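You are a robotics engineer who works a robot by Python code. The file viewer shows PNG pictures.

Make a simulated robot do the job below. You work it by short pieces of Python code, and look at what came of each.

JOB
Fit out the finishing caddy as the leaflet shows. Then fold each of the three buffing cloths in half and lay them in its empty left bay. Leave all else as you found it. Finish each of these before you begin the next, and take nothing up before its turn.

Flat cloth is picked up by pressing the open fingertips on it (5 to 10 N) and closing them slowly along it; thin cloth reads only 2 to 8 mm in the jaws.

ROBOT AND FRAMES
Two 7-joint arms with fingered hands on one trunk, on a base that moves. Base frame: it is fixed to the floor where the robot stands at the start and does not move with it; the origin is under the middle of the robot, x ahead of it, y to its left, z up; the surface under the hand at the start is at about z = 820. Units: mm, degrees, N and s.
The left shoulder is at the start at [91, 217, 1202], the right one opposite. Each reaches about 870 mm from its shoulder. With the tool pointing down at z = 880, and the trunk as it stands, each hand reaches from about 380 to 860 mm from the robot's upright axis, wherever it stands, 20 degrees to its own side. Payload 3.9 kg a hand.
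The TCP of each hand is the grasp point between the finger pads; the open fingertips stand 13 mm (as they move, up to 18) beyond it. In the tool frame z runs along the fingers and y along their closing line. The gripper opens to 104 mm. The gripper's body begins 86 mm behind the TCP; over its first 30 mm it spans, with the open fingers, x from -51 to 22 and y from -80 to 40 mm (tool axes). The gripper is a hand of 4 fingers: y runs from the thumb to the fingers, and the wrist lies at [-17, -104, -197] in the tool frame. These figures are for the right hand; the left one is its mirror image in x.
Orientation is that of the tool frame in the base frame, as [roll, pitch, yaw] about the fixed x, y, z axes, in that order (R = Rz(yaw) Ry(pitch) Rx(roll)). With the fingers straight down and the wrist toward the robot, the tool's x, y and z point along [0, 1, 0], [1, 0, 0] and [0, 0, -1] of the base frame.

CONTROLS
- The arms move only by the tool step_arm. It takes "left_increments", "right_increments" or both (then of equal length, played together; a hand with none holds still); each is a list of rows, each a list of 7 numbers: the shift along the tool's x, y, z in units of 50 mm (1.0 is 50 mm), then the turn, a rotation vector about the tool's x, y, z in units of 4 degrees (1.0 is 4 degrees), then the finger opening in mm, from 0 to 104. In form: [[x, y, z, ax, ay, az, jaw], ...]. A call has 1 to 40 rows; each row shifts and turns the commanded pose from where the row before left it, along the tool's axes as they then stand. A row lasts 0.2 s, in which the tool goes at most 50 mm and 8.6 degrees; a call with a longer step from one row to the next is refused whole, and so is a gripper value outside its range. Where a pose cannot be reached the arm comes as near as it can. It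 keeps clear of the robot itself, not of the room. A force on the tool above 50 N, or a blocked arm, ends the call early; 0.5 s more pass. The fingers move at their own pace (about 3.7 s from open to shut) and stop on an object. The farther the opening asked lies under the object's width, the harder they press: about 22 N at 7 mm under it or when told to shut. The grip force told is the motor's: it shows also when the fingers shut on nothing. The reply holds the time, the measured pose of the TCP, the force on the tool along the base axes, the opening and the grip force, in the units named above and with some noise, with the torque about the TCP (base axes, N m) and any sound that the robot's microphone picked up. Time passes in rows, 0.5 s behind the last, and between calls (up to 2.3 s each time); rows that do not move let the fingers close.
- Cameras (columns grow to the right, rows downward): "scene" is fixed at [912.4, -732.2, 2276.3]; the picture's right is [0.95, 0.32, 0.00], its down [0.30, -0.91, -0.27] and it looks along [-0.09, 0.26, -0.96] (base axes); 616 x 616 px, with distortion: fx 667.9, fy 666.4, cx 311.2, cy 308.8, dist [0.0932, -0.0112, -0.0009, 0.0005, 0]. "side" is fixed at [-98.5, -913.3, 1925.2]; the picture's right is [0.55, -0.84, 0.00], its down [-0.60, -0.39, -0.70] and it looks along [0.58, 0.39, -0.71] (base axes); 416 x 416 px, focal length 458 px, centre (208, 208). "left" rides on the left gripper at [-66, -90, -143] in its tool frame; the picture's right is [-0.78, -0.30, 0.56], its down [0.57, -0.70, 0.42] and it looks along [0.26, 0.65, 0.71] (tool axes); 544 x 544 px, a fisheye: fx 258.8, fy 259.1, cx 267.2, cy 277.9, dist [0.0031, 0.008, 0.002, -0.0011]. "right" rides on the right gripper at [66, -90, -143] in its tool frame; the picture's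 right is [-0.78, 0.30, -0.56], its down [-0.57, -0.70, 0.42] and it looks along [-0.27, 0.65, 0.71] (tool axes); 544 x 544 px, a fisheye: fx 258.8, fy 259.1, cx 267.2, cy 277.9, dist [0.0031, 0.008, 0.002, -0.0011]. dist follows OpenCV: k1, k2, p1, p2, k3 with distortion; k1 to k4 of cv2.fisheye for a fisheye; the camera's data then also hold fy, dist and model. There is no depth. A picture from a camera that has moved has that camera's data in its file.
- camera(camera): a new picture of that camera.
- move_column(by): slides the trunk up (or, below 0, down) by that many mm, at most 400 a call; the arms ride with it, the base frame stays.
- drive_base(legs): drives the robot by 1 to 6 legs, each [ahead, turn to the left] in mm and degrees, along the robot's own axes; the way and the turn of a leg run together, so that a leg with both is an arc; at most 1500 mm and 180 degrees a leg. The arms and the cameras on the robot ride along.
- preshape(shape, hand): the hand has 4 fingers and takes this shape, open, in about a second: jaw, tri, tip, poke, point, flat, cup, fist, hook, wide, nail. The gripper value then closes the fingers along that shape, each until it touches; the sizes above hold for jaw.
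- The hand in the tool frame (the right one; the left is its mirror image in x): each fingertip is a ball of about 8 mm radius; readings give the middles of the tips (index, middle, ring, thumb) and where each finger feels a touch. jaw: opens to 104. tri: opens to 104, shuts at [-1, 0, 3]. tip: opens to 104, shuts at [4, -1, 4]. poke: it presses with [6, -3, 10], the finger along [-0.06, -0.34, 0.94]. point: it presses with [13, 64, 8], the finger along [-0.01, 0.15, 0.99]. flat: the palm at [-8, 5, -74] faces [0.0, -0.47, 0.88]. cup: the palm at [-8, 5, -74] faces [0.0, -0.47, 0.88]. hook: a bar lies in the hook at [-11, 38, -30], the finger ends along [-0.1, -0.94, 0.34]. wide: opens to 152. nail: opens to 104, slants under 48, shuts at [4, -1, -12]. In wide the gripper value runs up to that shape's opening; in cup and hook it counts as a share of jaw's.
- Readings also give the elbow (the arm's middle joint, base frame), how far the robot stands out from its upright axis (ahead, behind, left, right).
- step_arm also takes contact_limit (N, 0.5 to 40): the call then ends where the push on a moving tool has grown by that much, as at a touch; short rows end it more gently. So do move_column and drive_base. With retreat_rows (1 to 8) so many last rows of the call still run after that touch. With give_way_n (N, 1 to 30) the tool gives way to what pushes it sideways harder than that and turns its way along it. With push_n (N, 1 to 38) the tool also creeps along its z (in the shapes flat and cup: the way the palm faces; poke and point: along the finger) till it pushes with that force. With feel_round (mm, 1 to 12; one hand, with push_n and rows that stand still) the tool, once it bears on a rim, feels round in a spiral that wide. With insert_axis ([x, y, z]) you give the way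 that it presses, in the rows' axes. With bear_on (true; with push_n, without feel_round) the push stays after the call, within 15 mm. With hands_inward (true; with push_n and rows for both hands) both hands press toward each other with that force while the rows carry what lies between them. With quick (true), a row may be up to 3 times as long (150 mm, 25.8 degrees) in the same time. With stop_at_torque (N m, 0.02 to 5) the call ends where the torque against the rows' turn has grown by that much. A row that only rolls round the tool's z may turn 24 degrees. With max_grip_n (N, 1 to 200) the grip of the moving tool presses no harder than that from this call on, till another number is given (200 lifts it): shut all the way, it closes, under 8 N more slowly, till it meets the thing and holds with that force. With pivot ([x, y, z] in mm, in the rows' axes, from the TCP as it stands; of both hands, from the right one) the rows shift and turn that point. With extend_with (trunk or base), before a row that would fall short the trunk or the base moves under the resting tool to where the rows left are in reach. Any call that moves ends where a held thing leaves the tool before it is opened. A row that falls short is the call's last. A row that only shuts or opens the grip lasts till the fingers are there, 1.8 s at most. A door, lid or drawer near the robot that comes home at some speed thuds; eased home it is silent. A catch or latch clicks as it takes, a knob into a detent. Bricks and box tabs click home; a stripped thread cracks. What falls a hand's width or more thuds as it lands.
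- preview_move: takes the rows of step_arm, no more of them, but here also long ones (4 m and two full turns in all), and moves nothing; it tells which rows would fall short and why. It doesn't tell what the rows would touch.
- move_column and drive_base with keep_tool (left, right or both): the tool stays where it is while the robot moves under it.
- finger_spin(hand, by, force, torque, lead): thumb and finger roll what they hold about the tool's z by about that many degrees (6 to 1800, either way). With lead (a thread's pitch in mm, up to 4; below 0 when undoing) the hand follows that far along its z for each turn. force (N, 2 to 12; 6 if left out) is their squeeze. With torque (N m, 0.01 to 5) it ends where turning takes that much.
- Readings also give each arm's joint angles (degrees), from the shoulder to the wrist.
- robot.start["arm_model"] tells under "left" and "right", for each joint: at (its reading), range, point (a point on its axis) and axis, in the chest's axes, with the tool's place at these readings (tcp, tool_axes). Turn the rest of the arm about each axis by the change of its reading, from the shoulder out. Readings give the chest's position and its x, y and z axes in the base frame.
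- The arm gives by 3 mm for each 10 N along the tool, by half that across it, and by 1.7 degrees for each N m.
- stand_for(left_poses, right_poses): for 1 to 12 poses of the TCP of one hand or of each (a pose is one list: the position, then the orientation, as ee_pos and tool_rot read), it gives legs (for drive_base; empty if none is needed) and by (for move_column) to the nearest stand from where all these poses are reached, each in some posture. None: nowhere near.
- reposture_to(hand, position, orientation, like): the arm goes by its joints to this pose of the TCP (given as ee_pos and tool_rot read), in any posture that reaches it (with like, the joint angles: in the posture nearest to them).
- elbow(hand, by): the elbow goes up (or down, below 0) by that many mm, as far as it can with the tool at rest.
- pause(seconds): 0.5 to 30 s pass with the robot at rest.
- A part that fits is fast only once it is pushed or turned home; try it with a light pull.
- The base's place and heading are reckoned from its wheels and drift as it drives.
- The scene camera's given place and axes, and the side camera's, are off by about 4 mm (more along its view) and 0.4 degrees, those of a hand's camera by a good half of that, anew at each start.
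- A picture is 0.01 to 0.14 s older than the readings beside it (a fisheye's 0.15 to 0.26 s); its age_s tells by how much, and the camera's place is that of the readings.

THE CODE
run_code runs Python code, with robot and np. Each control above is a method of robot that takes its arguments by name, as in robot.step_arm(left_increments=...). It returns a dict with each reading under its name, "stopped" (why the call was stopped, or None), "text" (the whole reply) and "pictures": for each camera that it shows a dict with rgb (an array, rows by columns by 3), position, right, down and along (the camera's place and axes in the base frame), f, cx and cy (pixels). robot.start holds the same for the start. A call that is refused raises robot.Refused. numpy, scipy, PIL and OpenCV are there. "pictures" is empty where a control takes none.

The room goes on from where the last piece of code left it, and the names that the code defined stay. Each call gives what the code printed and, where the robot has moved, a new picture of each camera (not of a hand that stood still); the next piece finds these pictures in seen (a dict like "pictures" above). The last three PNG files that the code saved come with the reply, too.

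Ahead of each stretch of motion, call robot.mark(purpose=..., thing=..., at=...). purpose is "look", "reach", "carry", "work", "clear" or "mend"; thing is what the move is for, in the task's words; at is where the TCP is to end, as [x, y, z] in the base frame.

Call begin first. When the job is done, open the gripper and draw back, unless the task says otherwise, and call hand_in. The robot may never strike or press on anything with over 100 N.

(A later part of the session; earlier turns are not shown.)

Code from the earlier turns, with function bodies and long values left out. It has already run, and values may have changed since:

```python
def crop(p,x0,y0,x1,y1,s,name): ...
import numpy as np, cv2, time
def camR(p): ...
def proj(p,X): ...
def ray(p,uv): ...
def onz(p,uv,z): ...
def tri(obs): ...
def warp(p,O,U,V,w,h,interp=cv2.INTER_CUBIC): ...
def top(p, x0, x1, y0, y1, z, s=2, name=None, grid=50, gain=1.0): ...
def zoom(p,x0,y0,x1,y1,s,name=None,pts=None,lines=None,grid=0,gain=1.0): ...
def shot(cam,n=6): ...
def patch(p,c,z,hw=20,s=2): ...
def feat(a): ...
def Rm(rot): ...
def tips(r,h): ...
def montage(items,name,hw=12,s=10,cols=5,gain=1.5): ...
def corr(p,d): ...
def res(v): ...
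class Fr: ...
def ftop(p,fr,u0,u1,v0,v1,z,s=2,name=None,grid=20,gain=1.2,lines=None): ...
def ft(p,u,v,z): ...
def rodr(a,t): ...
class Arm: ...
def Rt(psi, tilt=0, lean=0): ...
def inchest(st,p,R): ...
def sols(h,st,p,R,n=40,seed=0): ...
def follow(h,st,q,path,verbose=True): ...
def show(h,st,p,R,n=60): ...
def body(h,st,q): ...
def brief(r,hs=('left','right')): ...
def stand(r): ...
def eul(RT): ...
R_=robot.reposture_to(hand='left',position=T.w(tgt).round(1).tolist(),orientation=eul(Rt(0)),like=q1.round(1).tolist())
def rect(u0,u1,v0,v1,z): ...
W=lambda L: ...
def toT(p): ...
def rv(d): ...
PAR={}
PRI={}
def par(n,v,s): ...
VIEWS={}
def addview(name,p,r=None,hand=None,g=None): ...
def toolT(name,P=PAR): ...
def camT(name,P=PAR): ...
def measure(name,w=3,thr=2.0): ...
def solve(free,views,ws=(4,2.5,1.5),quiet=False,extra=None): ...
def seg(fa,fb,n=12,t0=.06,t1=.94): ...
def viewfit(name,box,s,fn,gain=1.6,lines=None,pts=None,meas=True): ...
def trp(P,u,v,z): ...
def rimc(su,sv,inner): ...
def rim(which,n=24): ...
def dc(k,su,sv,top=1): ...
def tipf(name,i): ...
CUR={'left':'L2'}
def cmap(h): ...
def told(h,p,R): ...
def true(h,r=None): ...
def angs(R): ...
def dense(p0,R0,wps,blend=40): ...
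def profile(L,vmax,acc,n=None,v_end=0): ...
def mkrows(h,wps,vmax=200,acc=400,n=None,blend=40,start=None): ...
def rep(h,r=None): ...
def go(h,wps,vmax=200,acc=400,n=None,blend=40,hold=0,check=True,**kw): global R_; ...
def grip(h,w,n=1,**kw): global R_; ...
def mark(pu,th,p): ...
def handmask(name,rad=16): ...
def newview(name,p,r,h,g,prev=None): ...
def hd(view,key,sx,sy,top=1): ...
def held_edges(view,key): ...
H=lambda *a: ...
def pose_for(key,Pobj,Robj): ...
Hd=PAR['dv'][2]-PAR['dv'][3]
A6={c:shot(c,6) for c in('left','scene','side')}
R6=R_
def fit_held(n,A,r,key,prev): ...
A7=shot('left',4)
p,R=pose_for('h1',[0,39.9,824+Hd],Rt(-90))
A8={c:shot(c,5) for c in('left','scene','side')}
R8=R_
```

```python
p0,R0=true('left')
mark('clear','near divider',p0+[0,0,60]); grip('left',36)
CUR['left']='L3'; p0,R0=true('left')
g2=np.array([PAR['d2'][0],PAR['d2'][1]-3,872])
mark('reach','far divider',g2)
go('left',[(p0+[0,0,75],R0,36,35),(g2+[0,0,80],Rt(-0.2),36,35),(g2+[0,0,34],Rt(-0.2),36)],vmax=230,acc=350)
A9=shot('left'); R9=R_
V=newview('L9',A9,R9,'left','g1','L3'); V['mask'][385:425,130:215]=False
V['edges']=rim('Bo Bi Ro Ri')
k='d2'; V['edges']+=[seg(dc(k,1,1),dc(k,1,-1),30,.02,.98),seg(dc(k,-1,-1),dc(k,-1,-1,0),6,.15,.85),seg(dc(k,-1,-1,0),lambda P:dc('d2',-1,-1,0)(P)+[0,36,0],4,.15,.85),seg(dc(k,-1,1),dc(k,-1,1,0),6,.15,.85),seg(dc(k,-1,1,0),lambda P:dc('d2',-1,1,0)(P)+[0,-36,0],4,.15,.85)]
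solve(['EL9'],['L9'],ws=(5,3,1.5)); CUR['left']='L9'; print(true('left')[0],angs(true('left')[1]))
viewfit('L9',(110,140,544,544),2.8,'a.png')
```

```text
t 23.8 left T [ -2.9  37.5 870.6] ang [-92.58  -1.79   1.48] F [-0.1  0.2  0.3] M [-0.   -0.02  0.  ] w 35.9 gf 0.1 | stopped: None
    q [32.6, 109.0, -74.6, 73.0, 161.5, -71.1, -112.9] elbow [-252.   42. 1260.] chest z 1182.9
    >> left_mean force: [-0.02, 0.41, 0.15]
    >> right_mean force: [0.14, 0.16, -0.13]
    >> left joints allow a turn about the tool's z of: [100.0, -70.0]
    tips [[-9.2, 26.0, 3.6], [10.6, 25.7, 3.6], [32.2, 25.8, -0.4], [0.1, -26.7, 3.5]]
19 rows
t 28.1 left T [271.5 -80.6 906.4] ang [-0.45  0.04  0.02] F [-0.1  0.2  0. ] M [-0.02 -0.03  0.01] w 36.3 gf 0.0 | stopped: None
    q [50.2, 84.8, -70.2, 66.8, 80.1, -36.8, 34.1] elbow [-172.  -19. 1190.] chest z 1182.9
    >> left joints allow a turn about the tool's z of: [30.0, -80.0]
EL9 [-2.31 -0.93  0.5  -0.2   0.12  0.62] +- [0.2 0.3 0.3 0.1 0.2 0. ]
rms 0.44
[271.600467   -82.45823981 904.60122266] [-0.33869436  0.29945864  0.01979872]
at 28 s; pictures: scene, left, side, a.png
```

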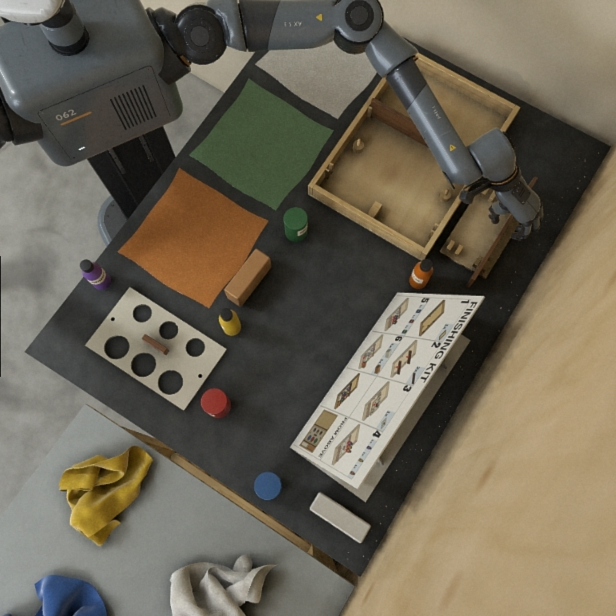

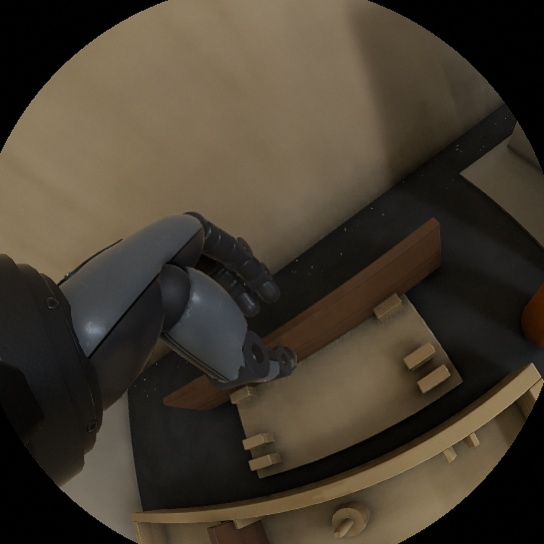

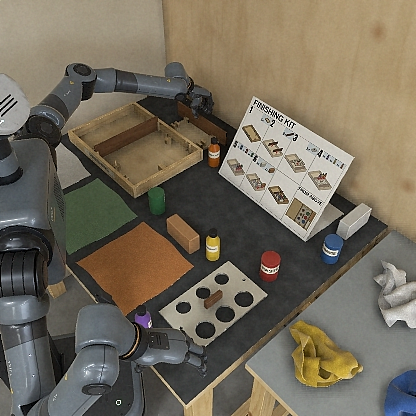

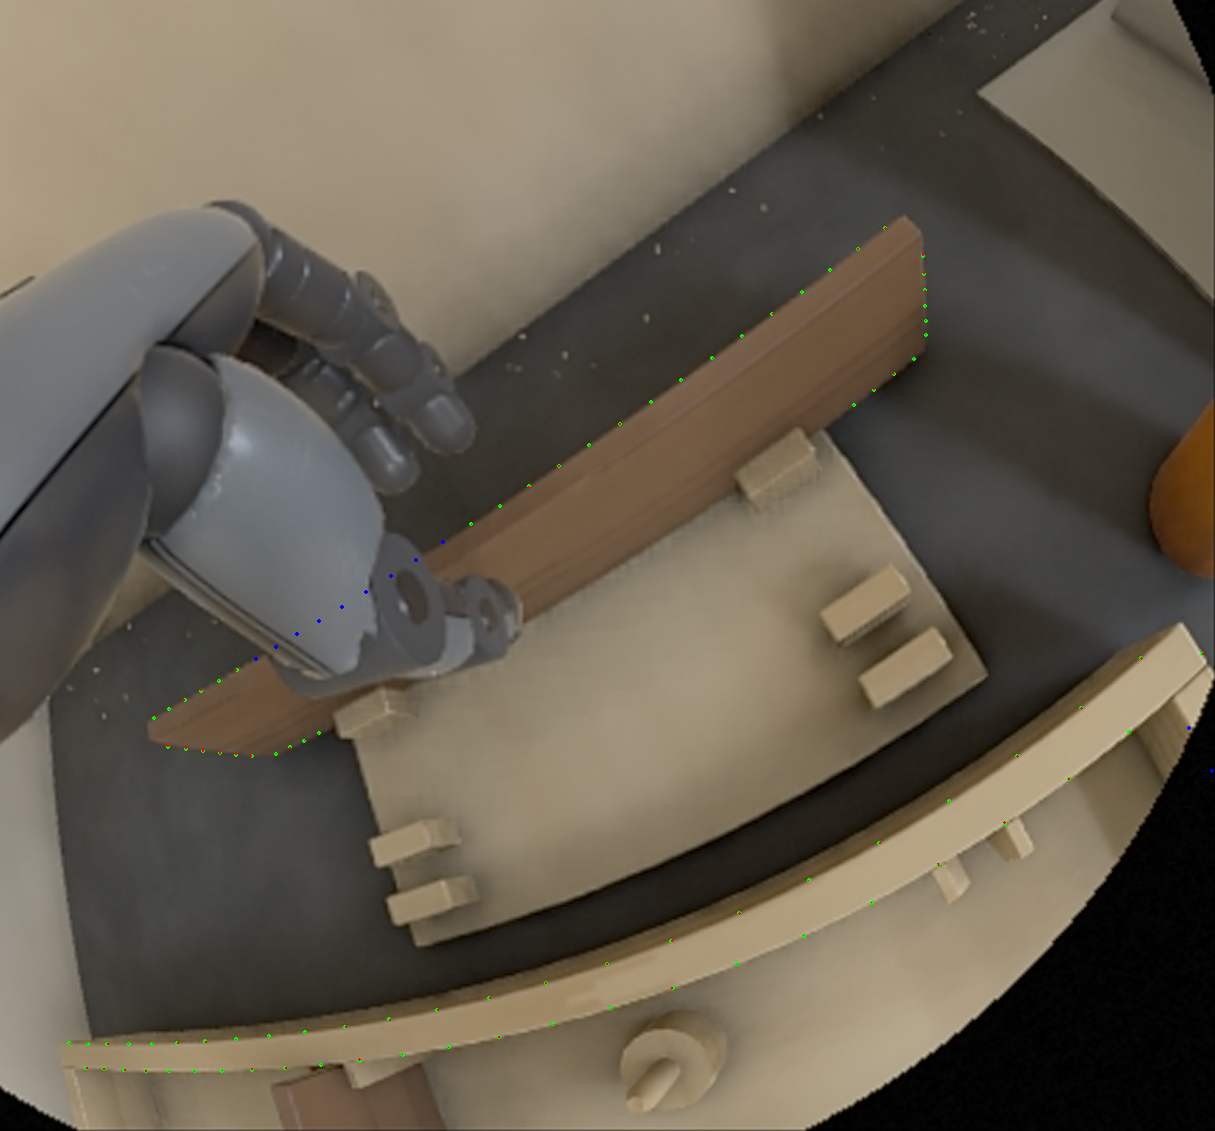

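```python
g2=np.array([PAR['d2'][0]+1.5,PAR['d2'][1]-3,872]); Rg=Rt(-2)
go('left',[(g2+[0,0,18],Rg,36),(g2,Rg,36)],vmax=80)
grip('left',0)
assert len(R_.get('left_touch',[]))>=3
p0,R0=true('left')
par('h2',PAR['h1'].copy(),[3,1.5,3,4,3,3.])
p,R=pose_for('h2',[0,-150.9,878+Hd],Rt(-90)); print(p,angs(R))
mark('carry','far divider',[p[0],p[1],872])
go('left',[(p0+[0,0,100],R0,0,35),([140,-80,975],Rt(-35),0),(p+[0,0,45],R,0,25),(p,R,0)],vmax=220,acc=300)
A10={c:shot(c,6) for c in('left','scene','side')}; R10=R_
fit_held('10',A10,R10,'h2','L6')
viewfit('L10',(100,120,544,544),2.8,'a.png'); viewfit('sc10',(310,130,470,250),7,'b.png'); viewfit('sd10',(105,115,205,195),10,'c.png')
```

```text
3 rows
t 29.2 left T [272.3 -80.3 871.9] ang [-1.64 -0.   -0.18] F [0.1 0.1 0.2] M [-0.01  0.02 -0.01] w 36.3 gf 0.2 | stopped: None
    q [47.7, 81.5, -70.0, 63.0, 81.3, -33.1, 31.1] elbow [-169.  -25. 1173.] chest z 1182.9
    >> left joints allow a turn about the tool's z of: [0.0, -70.0]
t 31.3 left T [272.5 -80.4 871.4] ang [-1.74 -0.   -0.19] F [ 0.7 -0.   0. ] M [ 0.03  0.02 -0.09] w 2.2 gf 22.6 | stopped: None
    q [47.7, 81.4, -70.0, 62.9, 81.3, -33.1, 30.9] elbow [-169.  -25. 1173.] chest z 1182.9
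    >> left_mean force: [0.22, -0.01, 0.24]
    >> left_touch: [[-7.7, 1.8, 4.4], [10.6, 1.3, 3.6], [29.8, -1.2, -0.1], [0.0, -5.8, 3.1]]
    >> right_mean force: [0.26, -0.01, -0.15]
    >> left joints allow a turn about the tool's z of: [0.0, -70.0]
    tips [[-6.6, 6.8, 2.7], [11.2, 7.8, 4.3], [30.3, 5.8, 0.2], [0.6, -12.6, 2.9]]
[  -3.60724695 -153.25784566  921.30760758] [-92.42073919  -1.78491869   0.87471751]
20 rows
t 35.7 left T [  -3.8 -153.   921.4] ang [-92.25  -2.21   0.8 ] F [-0.3  0.2 -0.3] M [ 0.   -0.04  0.04] w 1.9 gf 21.8 | stopped: None
    q [44.4, 114.9, -67.6, 105.2, 148.6, -55.2, -81.6] elbow [-269.   40. 1290.] chest z 1182.9
    >> left_touch: [[-7.2, 2.8, 4.4], [11.7, 1.6, 3.9], [28.6, -2.3, -0.3], [0.0, -5.6, 2.2]]
    >> left joints allow a turn about the tool's z of: [140.0, -40.0]
EL10 [-3.34 -0.28  2.92 -0.1  -0.2   0.4 ] +- [0.5 0.5 0.3 0.2 0.2 0.1]
h2 [ -1.53  -2.45 -15.2   -0.86   2.93  -5.91] +- [0.9 0.4 0.6 0.4 0.3 0.2]
rms 0.7
(-1, 0, 0) [-148.3 -158.5  876.3]
(1, 0, 0) [ 139.  -141.3  881.7]
(-1, 0, 1) [-149.4 -158.7  936.4]
(1, 0, 1) [ 137.9 -141.5  941.8]
at 36 s; pictures: scene, left, side, a.png, b.png, c.png
```

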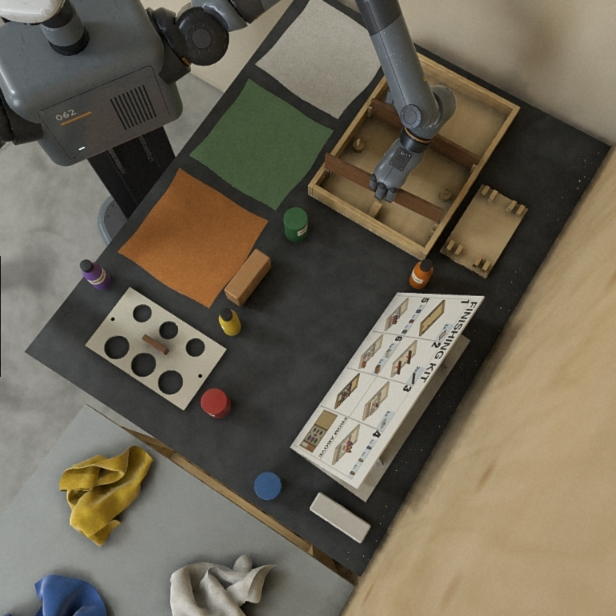

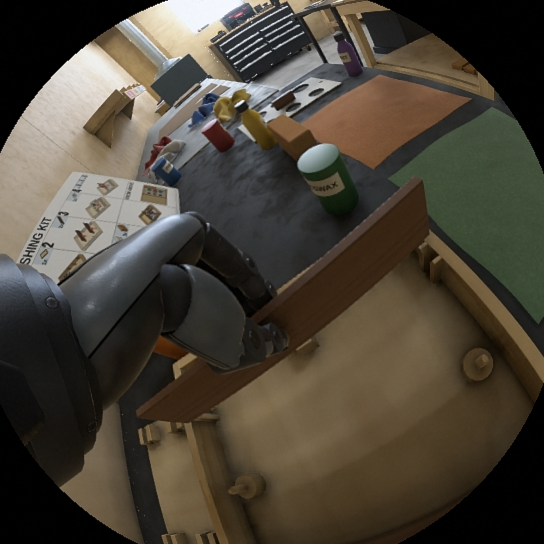

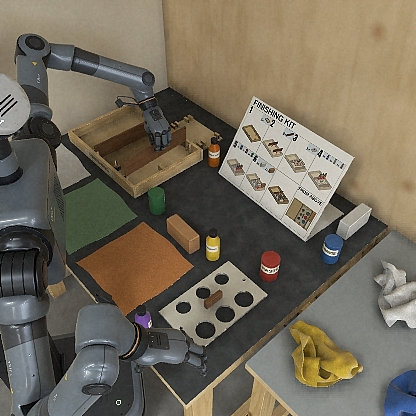

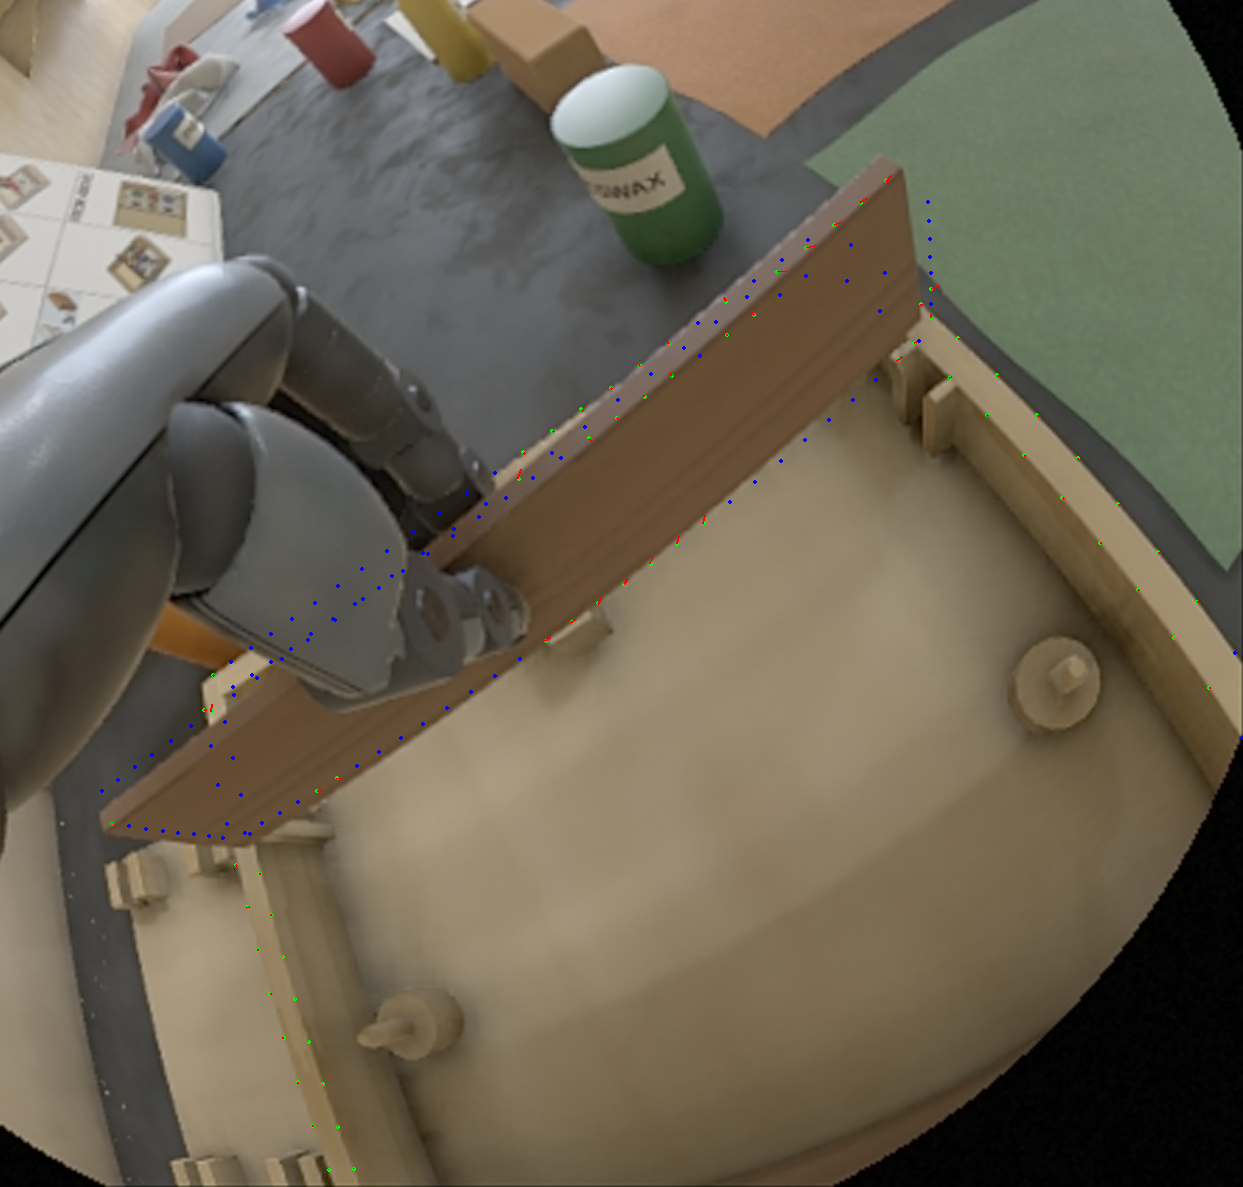

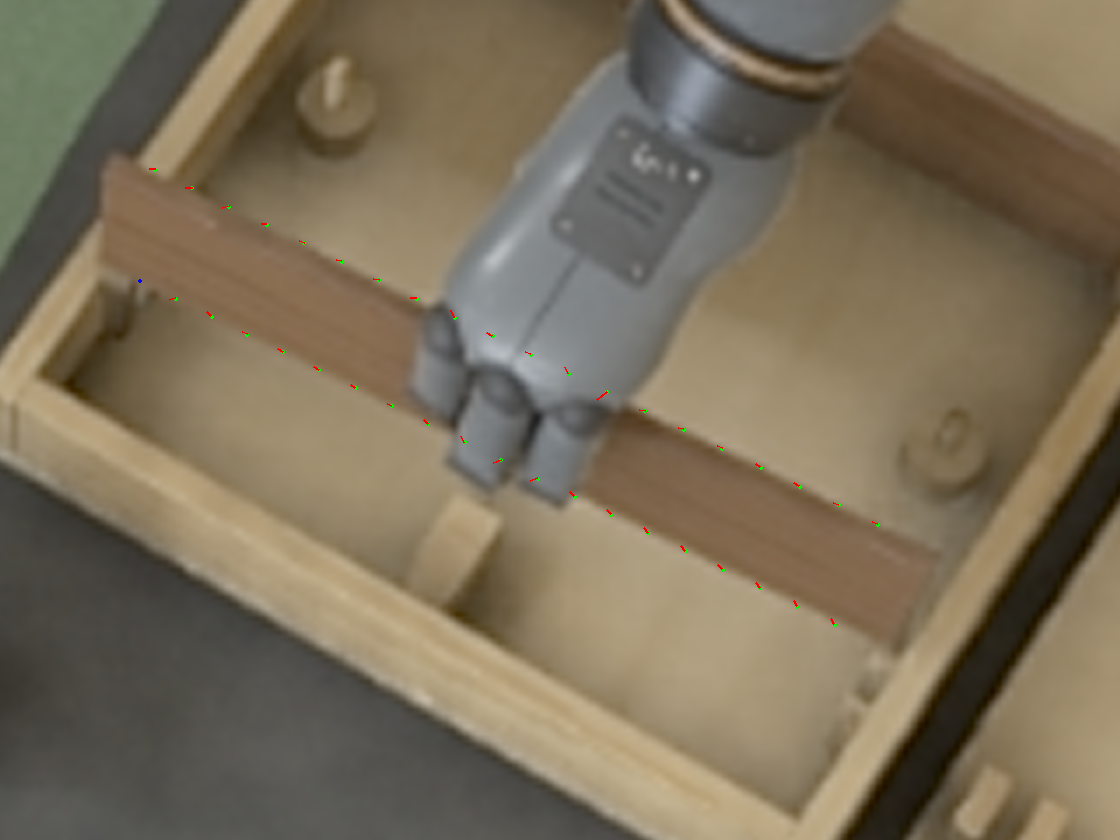

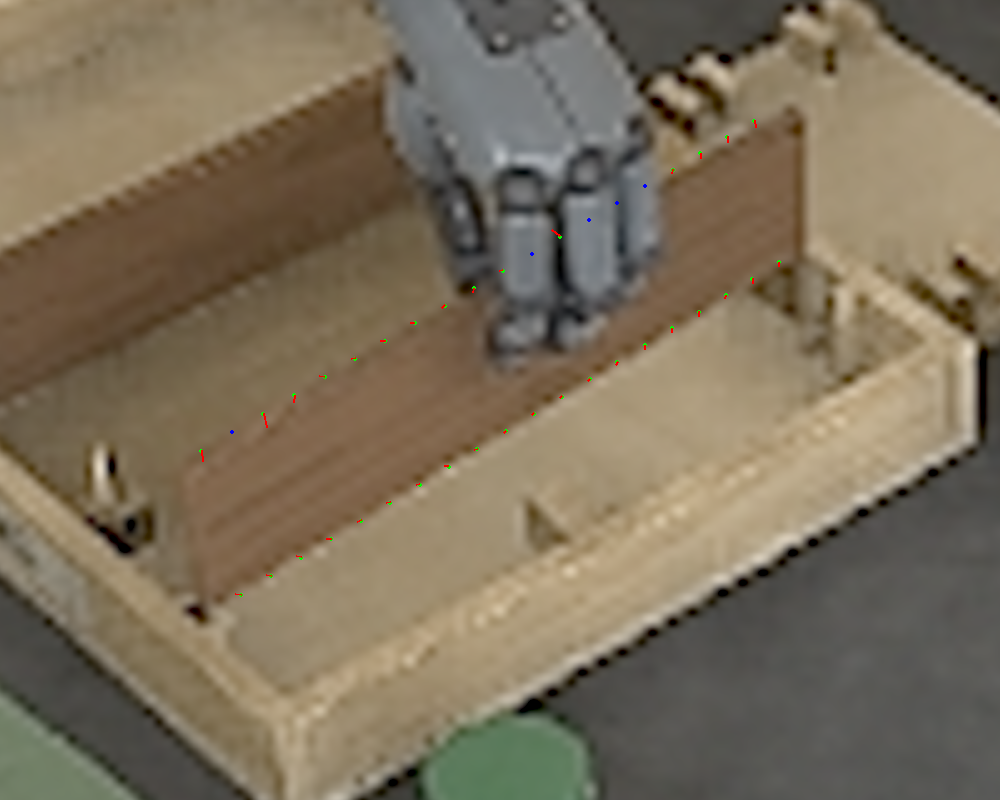

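```python
par('peg',[119,-55.5,12.5,845],[2,2,1,4])
def circ(fc,fr,n=24,a0=0,a1=360):
    def f(P,c):
        t=np.radians(np.linspace(a0,a1,n,endpoint=(a1-a0)<360)); C=np.array(fc(P),float); r=fr(P)
        return C+r*np.c_[np.cos(t),np.sin(t),0*t], np.c_[-np.sin(t),np.cos(t),0*t]
    return (f,)
def boss(su): return circ(lambda P: trp(P,su*P['peg'][0],P['peg'][1],P['peg'][3]),lambda P:P['peg'][2])
for n_,su in(('L2',1),('L3',1),('L9',1),('L5',-1),('L8',-1),('L6',-1),('sc0',1),('sc0',-1)):
    VIEWS[n_]['edges'].append(boss(su))
solve(['peg'],['L2','L3','L9','L5','L6','L8','sc0'],ws=(3,2,1.5))
V=VIEWS['L10']; H=lambda *a: hd('L10','h2',*a)
V['edges']=rim('Fo Fi Bo Bi')+[boss(1),boss(-1)]+held_edges('L10','h2')
V['pts']=[(H(-1,1),(415.7,175.4),1.),(H(-1,-1),(422.5,180),1.),(H(-1,-1,0),(428.9,233.6),1.5),(H(1,1),(136,411),1.),(H(1,-1),(137,416.8),1.),(H(1,-1,0),(189.3,421.8),1.5)]
PRI['h2']=(PRI['h2'][0],np.array([3,1.5,3,4,4,6.]))
solve(['EL10','h2'],['L10','sc10','sd10'],ws=(2,2.5,2,1.5))
for a in((-1,0,0),(1,0,0),(-1,0,1),(1,0,1)): print(a,H(*a)(PAR).round(1))
viewfit('L10',(100,120,544,544),2.8,'a.png'); viewfit('sc10',(310,130,470,250),7,'b.png'); viewfit('L8',(300,140,400,220),8,'c.png')
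```

```text
peg [118.1  -55.56  12.87 845.27] +- [0.1 0.1 0.1 0.2]
rms 0.44
EL10 [-3.35 -0.99  3.14 -0.3  -0.28  0.57] +- [0.5 0.2 0.3 0.1 0.2 0.1]
h2 [  2.85  -2.43 -15.9   -0.01   0.62  -6.92] +- [0.4 0.2 0.3 0.2 0.2 0.1]
rms 0.47
(-1, 0, 0) [-146.  -161.7  882.5]
(1, 0, 0) [ 140.8 -138.5  877. ]
(-1, 0, 1) [-144.8 -162.5  942.6]
(1, 0, 1) [ 142.  -139.4  937.1]
at 36 s; pictures: a.png, b.png, c.png
```

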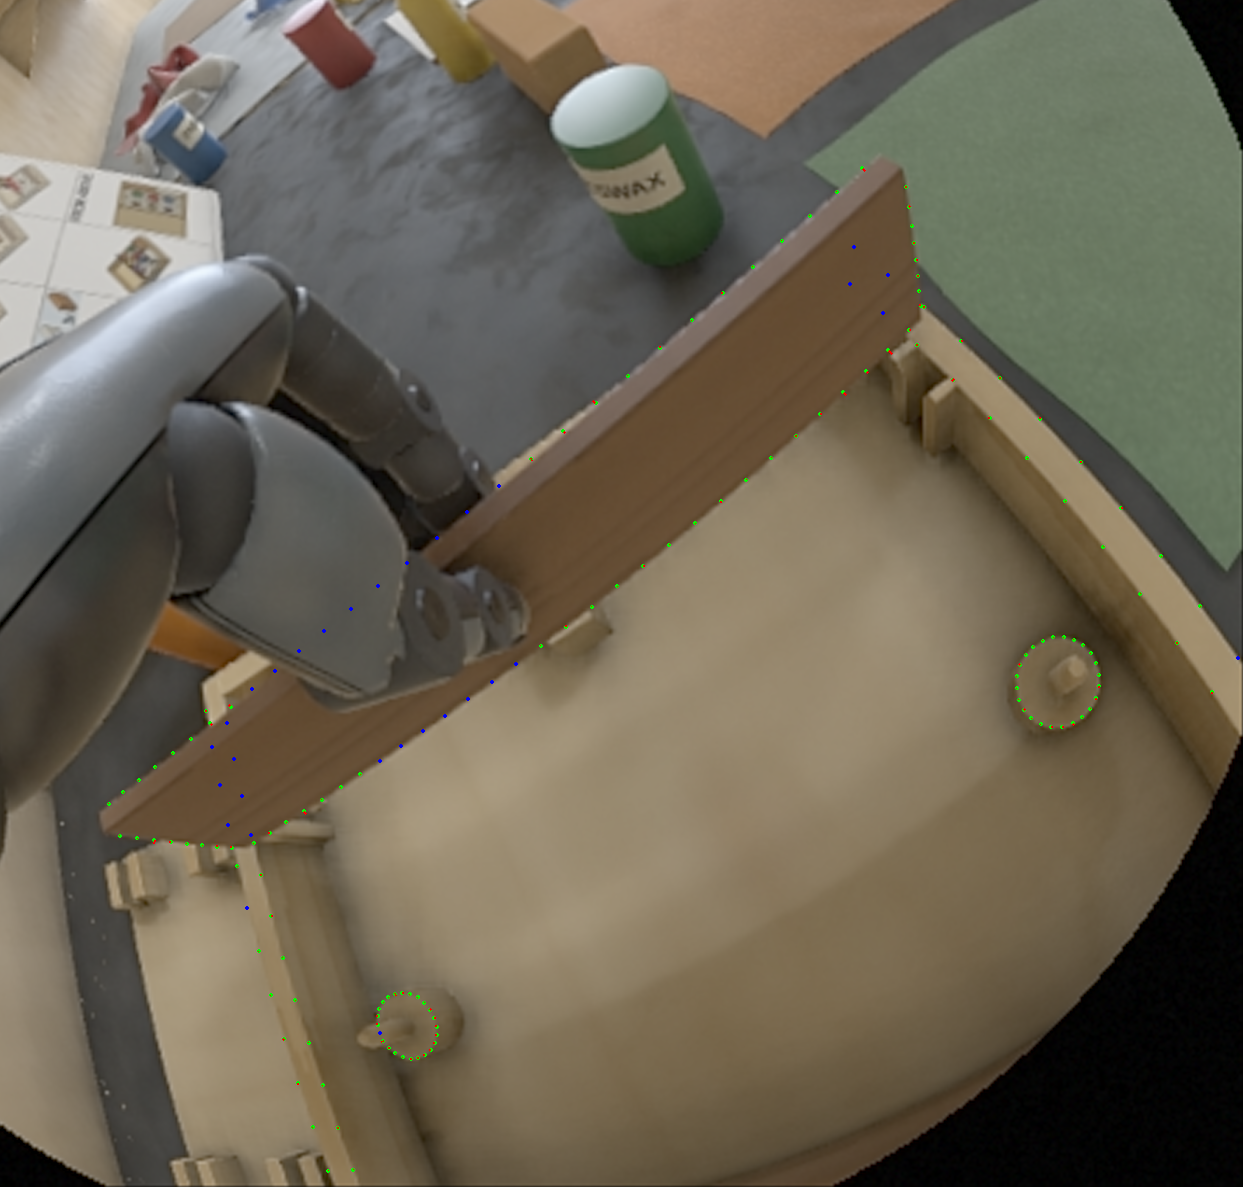

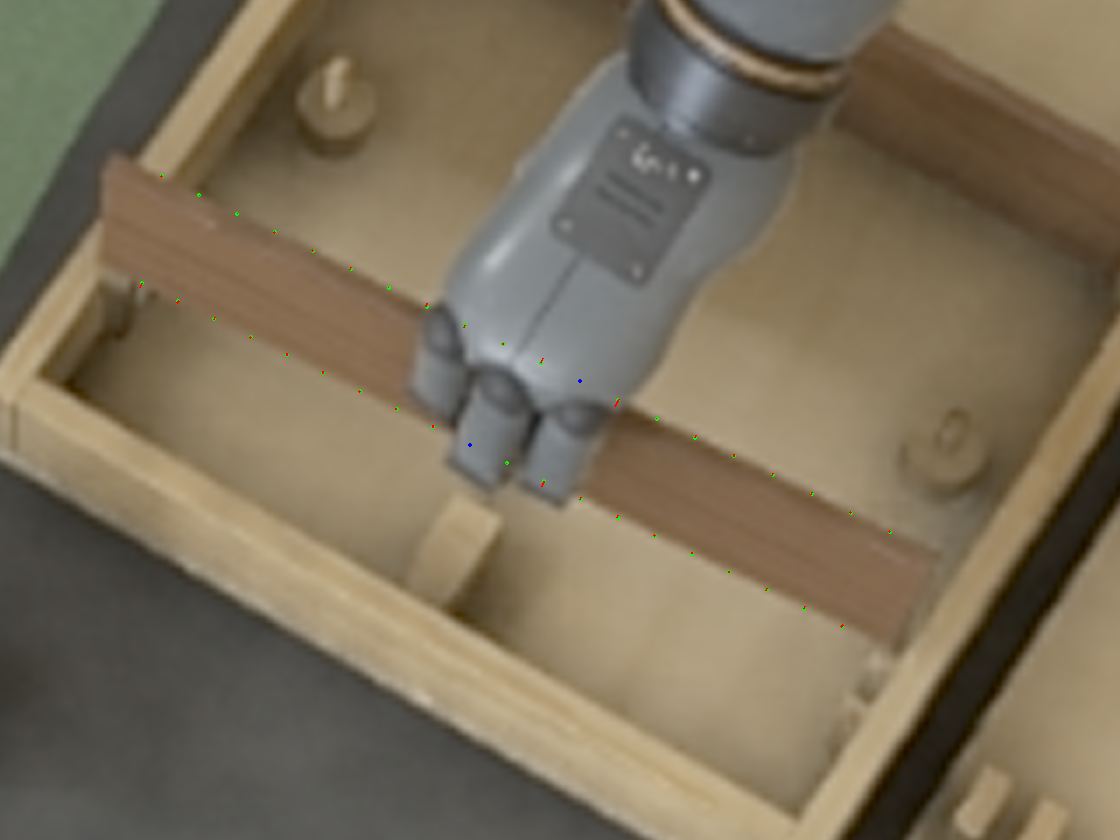

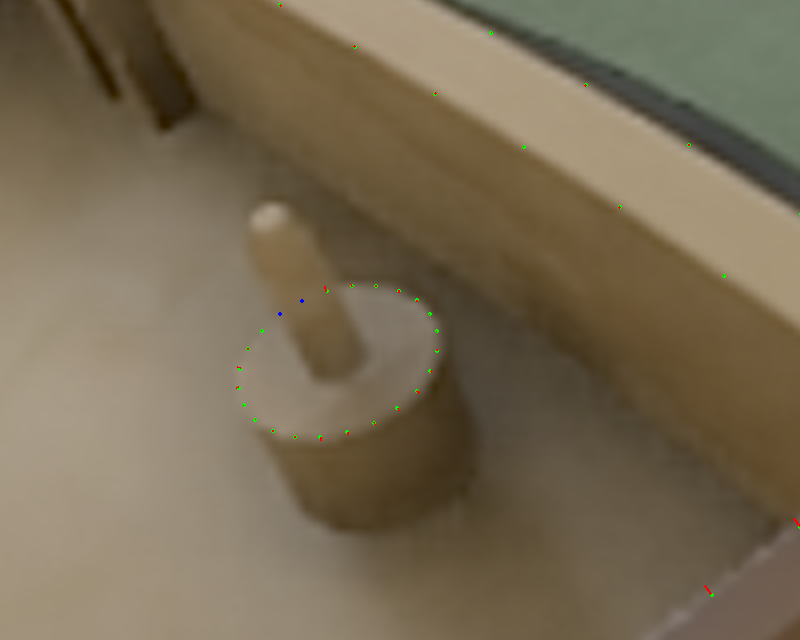

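```python
CUR['left']='L10'
p,R=pose_for('h2',[0,-150.9,871+Hd],Rt(-90)); print(p,angs(R))
go('left',[(p,R,0)],vmax=50,acc=120)
A11={c:shot(c,6) for c in('left','scene','side')}; R11=R_
def fit_held2(n,A,r,key,prev):
    V=newview('L'+n,A['left'],r,'left','g1',prev); V['mask'][385:435,125:215]=False
    V['edges']=rim('Fo Fi Bo Bi')+[boss(1),boss(-1)]+held_edges('L'+n,key)
    H=lambda *a: hd('L'+n,key,*a)
    Vs=addview('sc'+n,A['scene'],g='scene'); Vs['edges']=[seg(H(-1,-1),H(1,-1),20),seg(H(-1,1,0),H(1,1,0),20)]
    Vd=addview('sd'+n,A['side'],g='side'); Vd['edges']=[seg(H(-1,-1),H(1,-1),20),seg(H(-1,1,0),H(1,1,0),20)]
    solve(['EL'+n,key],['L'+n],ws=(4,3),quiet=True)
    solve(['EL'+n,key],['L'+n,'sc'+n,'sd'+n],ws=(2.5,1.5))
    for a in((-1,0,0),(1,0,0),(-1,0,1),(1,0,1)): print(a,H(*a)(PAR).round(1))
    CUR['left']='L'+n
fit_held2('11',A11,R11,'h2','L10')
viewfit('L11',(100,120,544,544),2.8,'a.png')
```

```text
[  -3.29260954 -152.95259608  915.26879186] [-96.92148217  -0.62318515  -0.03141389]
5 rows
t 37.0 left T [  -3.  -153.   915.6] ang [-97.08  -0.39   0.13] F [-0.2  0.  -0.2] M [ 0.05 -0.06  0.03] w 1.9 gf 21.8 | stopped: None
    q [44.3, 113.2, -67.9, 103.5, 148.8, -56.7, -87.2] elbow [-262.   39. 1284.] chest z 1182.9
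    >> left_touch: [[-7.7, 3.0, 4.2], [10.4, 0.5, 4.0], [28.7, -2.1, 0.5], [-0.1, -5.7, 2.3]]
    >> left joints allow a turn about the tool's z of: [130.0, -50.0]
EL11 [-2.58 -1.23  2.33 -0.41 -0.18  1.03] +- [0.5 0.2 0.3 0.1 0.2 0.1]
h2 [  3.38  -2.72 -16.22  -0.53   0.65  -6.73] +- [0.5 0.3 0.3 0.2 0.2 0.1]
rms 0.47
(-1, 0, 0) [-142.2 -151.7  870.5]
(1, 0, 0) [ 145.6 -151.2  871.3]
(-1, 0, 1) [-142.3 -151.2  930.6]
(1, 0, 1) [ 145.5 -150.7  931.4]
at 37 s; pictures: scene, left, side, a.png
```

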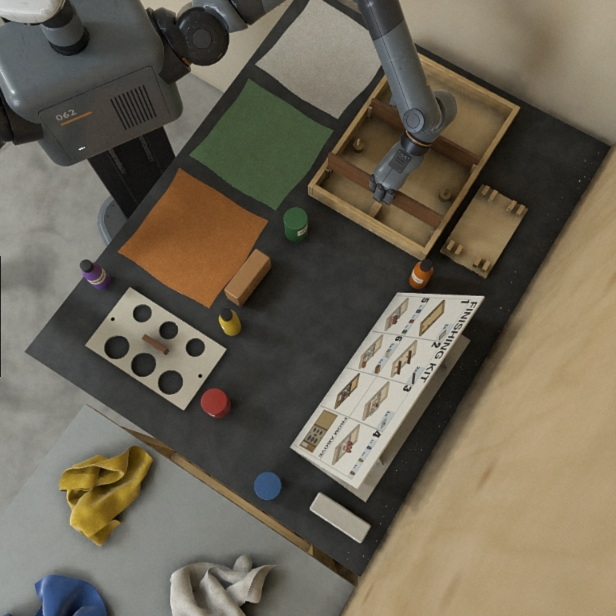

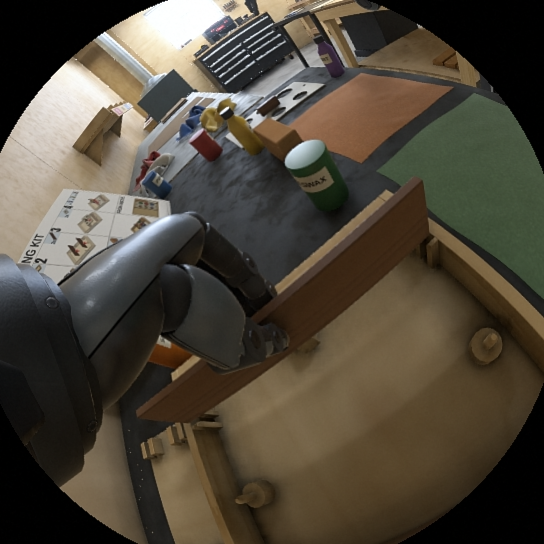

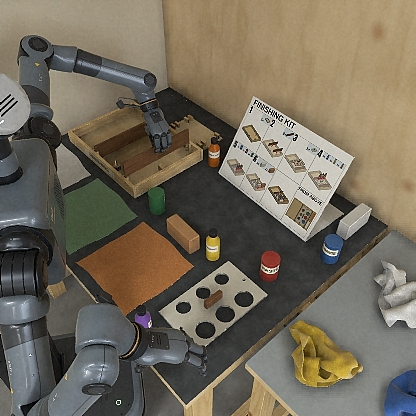

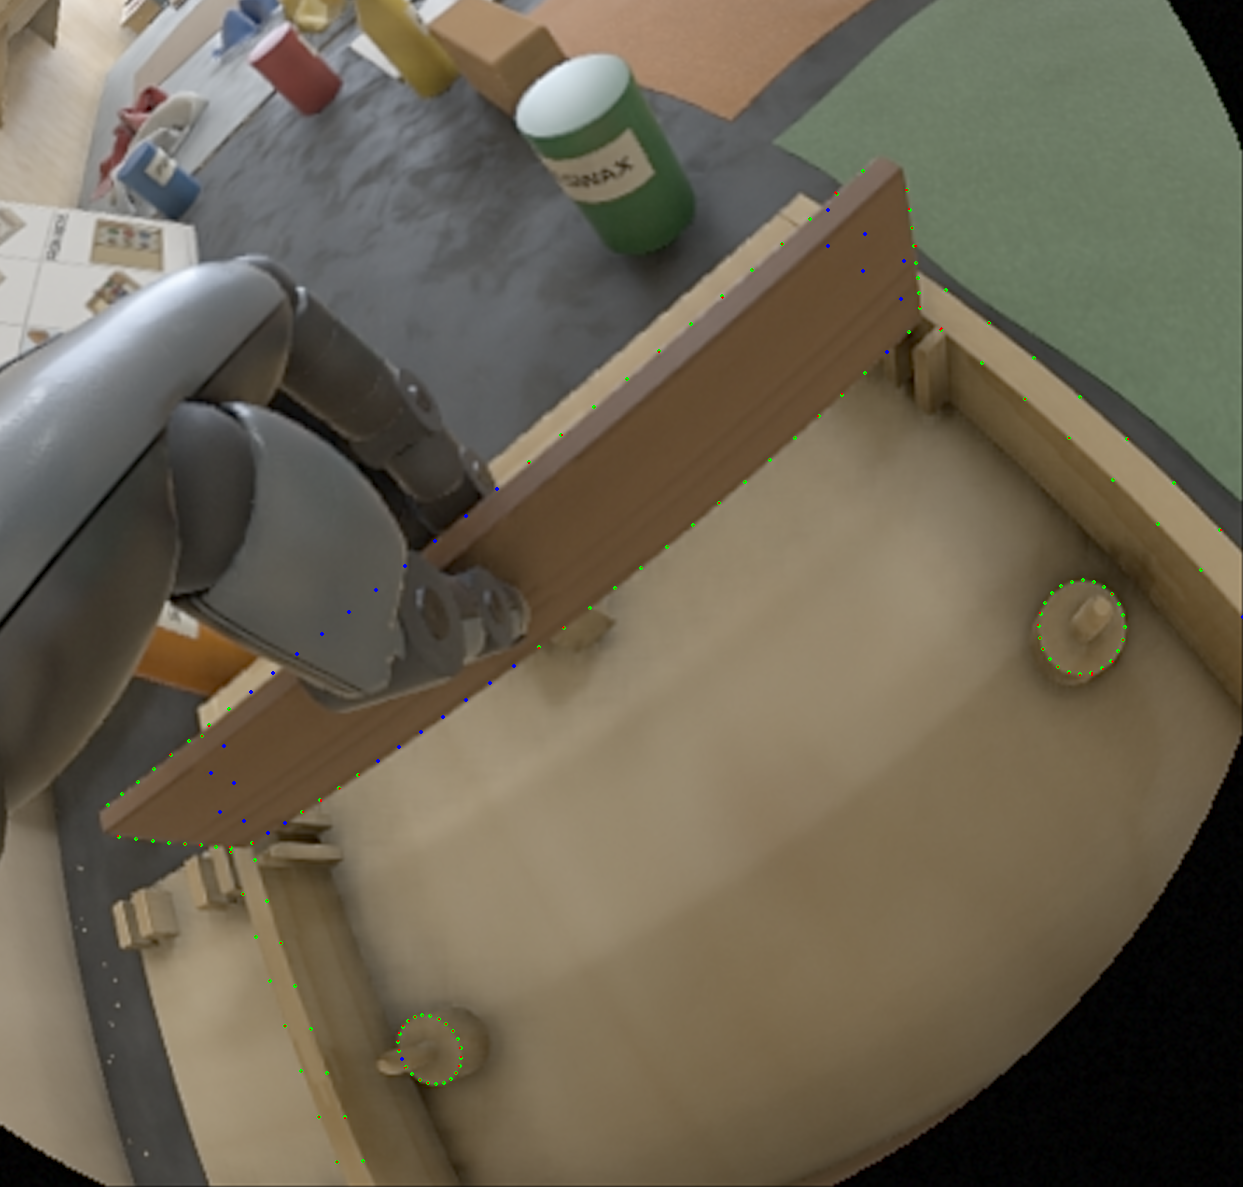

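```python
p,R=pose_for('h2',[0.3,-150.9,869+Hd],Rt(-90))
go('left',[(p,R,0,0.5),(p+[0,0,-10],R,0)],vmax=22,acc=100,contact_limit=2.5)
A7=shot('left',4)
zoom(A7,385,165,475,295,8,'c.png',gain=2,grid=10); zoom(A7,120,370,250,460,8,'b.png',gain=2)
```

```text
4 rows
t 38.2 left T [  -3.4 -153.4  903.5] ang [-96.63  -0.77   0.42] F [-0.   0.1 -0.1] M [ 0.04 -0.09  0.03] w 1.9 gf 22.1 | stopped: None
    q [43.6, 112.1, -68.3, 103.2, 148.0, -55.7, -87.2] elbow [-258.   39. 1279.] chest z 1182.9
    >> left_touch: [[-8.1, 3.4, 4.2], [10.6, 0.2, 3.7], [28.6, -1.4, -0.7], [-0.9, -6.1, 3.0]]
    >> left joints allow a turn about the tool's z of: [130.0, -40.0]
at 38 s; pictures: scene, left, side, c.png, b.png
```

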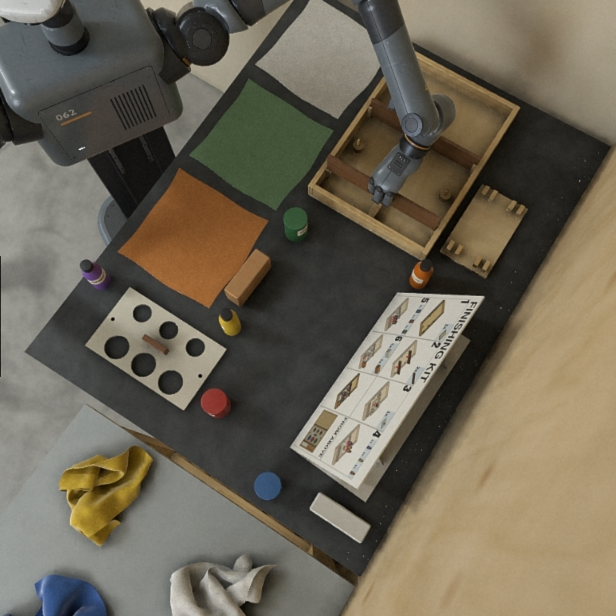

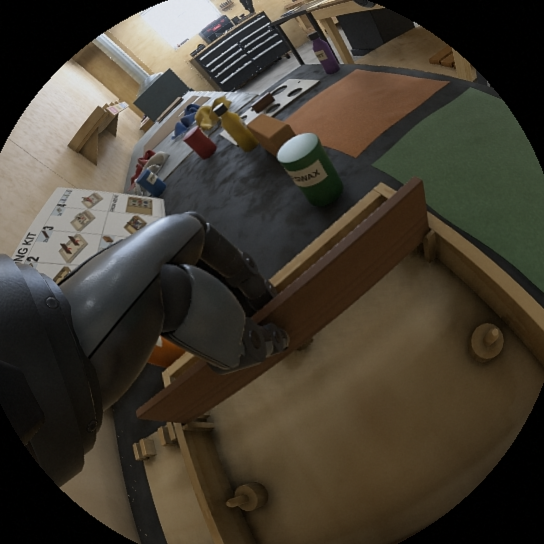

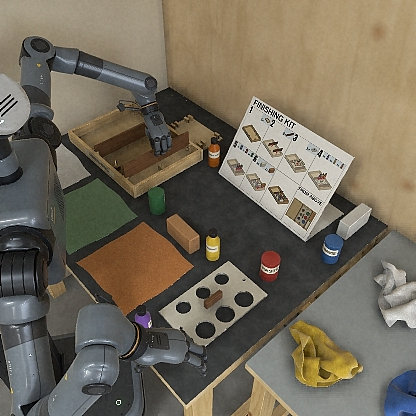

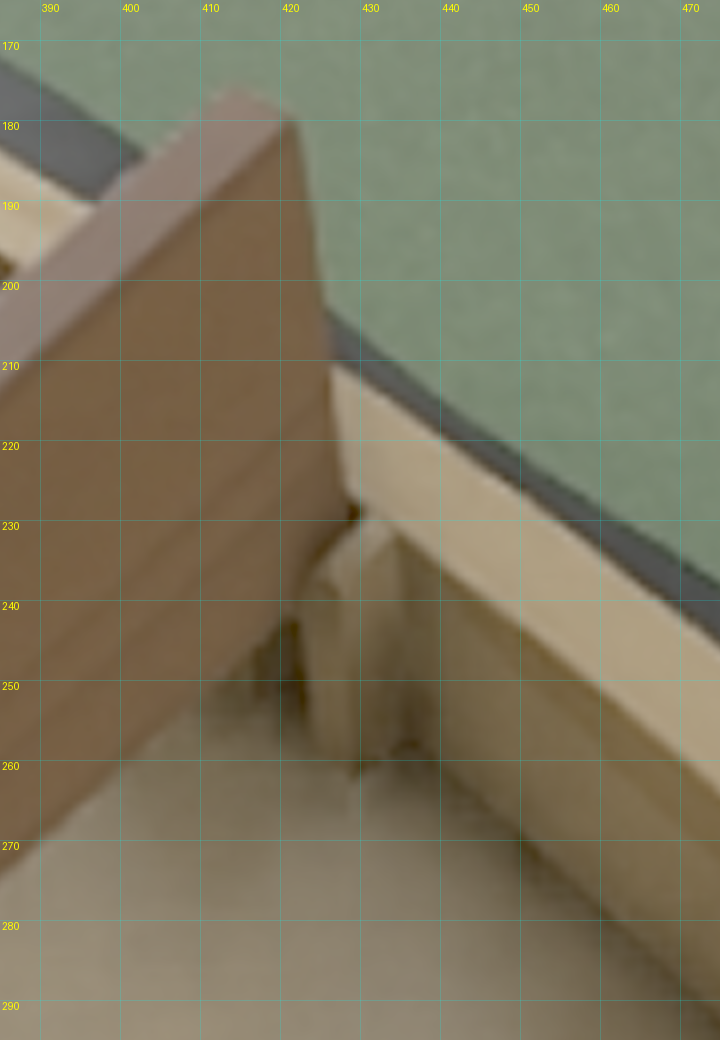

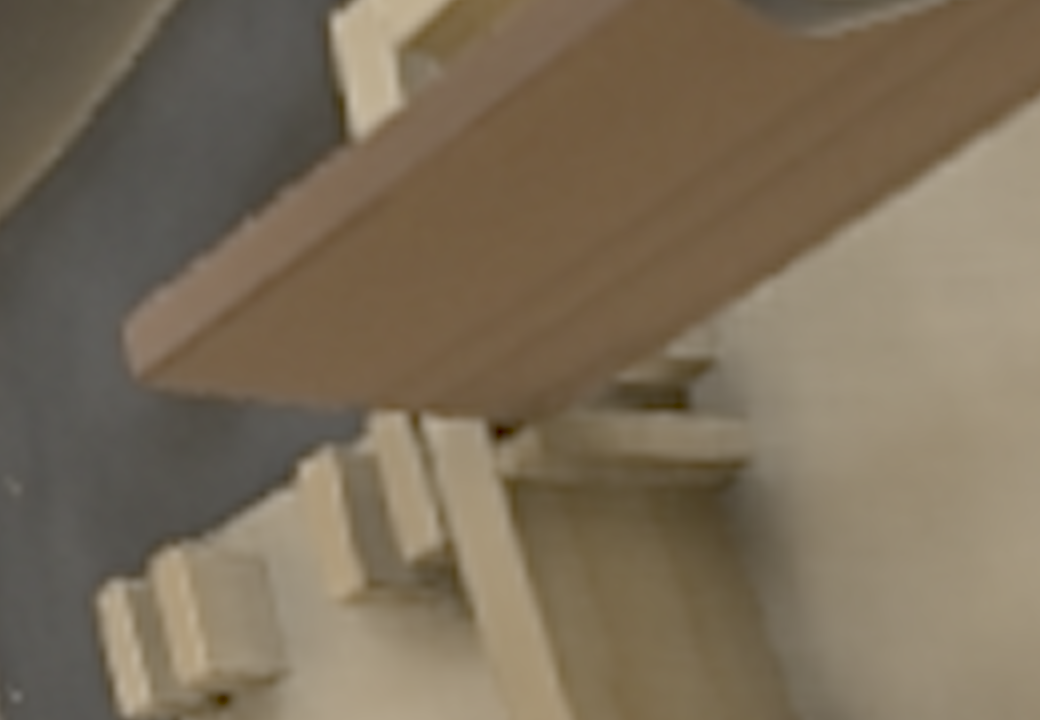

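```python
p,R=pose_for('h2',[0.3,-150.9,823.5+Hd],Rt(-90))
go('left',[(p,R,0)],vmax=24,acc=200,contact_limit=5)
A12={c:shot(c,5) for c in('left','scene','side')}; R12=R_
fit_held2('12',A12,R12,'h2','L11')
```

```text
8 rows
t 40.5 left T [  -3.5 -153.1  873.3] ang [-96.63  -0.57   0.52] F [0.7 0.2 0.6] M [-0.04 -0.02  0.  ] w 1.9 gf 21.9 | stopped: stopped in row 8 (left hand): the force on the tool changed by as much as was asked; the commanded pose now lies on the row's line, as far along as the tool got
    q [41.6, 108.9, -69.5, 101.6, 147.4, -52.9, -89.3] elbow [-248.   36. 1267.] chest z 1182.8
    >> left_touch: [[-7.9, 3.7, 3.8], [10.9, 1.4, 4.4], [29.1, -2.0, 0.6], [0.3, -5.7, 2.9]]
    >> left joints allow a turn about the tool's z of: [130.0, -40.0]
    >> stopped in row 8 (left hand): the force on the tool changed by as much as was asked; the commanded pose now lies on the row's line, as far along as the tool got
EL12 [-2.8  -1.34  1.37 -0.41 -0.24  0.62] +- [0.4 0.1 0.2 0.1 0.2 0.1]
h2 [  5.66  -3.73 -16.88  -0.03   0.41  -7.22] +- [0.5 0.3 0.3 0.3 0.2 0.1]
rms 0.5
(-1, 0, 0) [-141.4 -150.3  829.2]
(1, 0, 0) [ 146.4 -149.4  829. ]
(-1, 0, 1) [-141.4 -150.8  889.3]
(1, 0, 1) [ 146.4 -150.   889.1]
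at 40 s; pictures: scene, left, side
```

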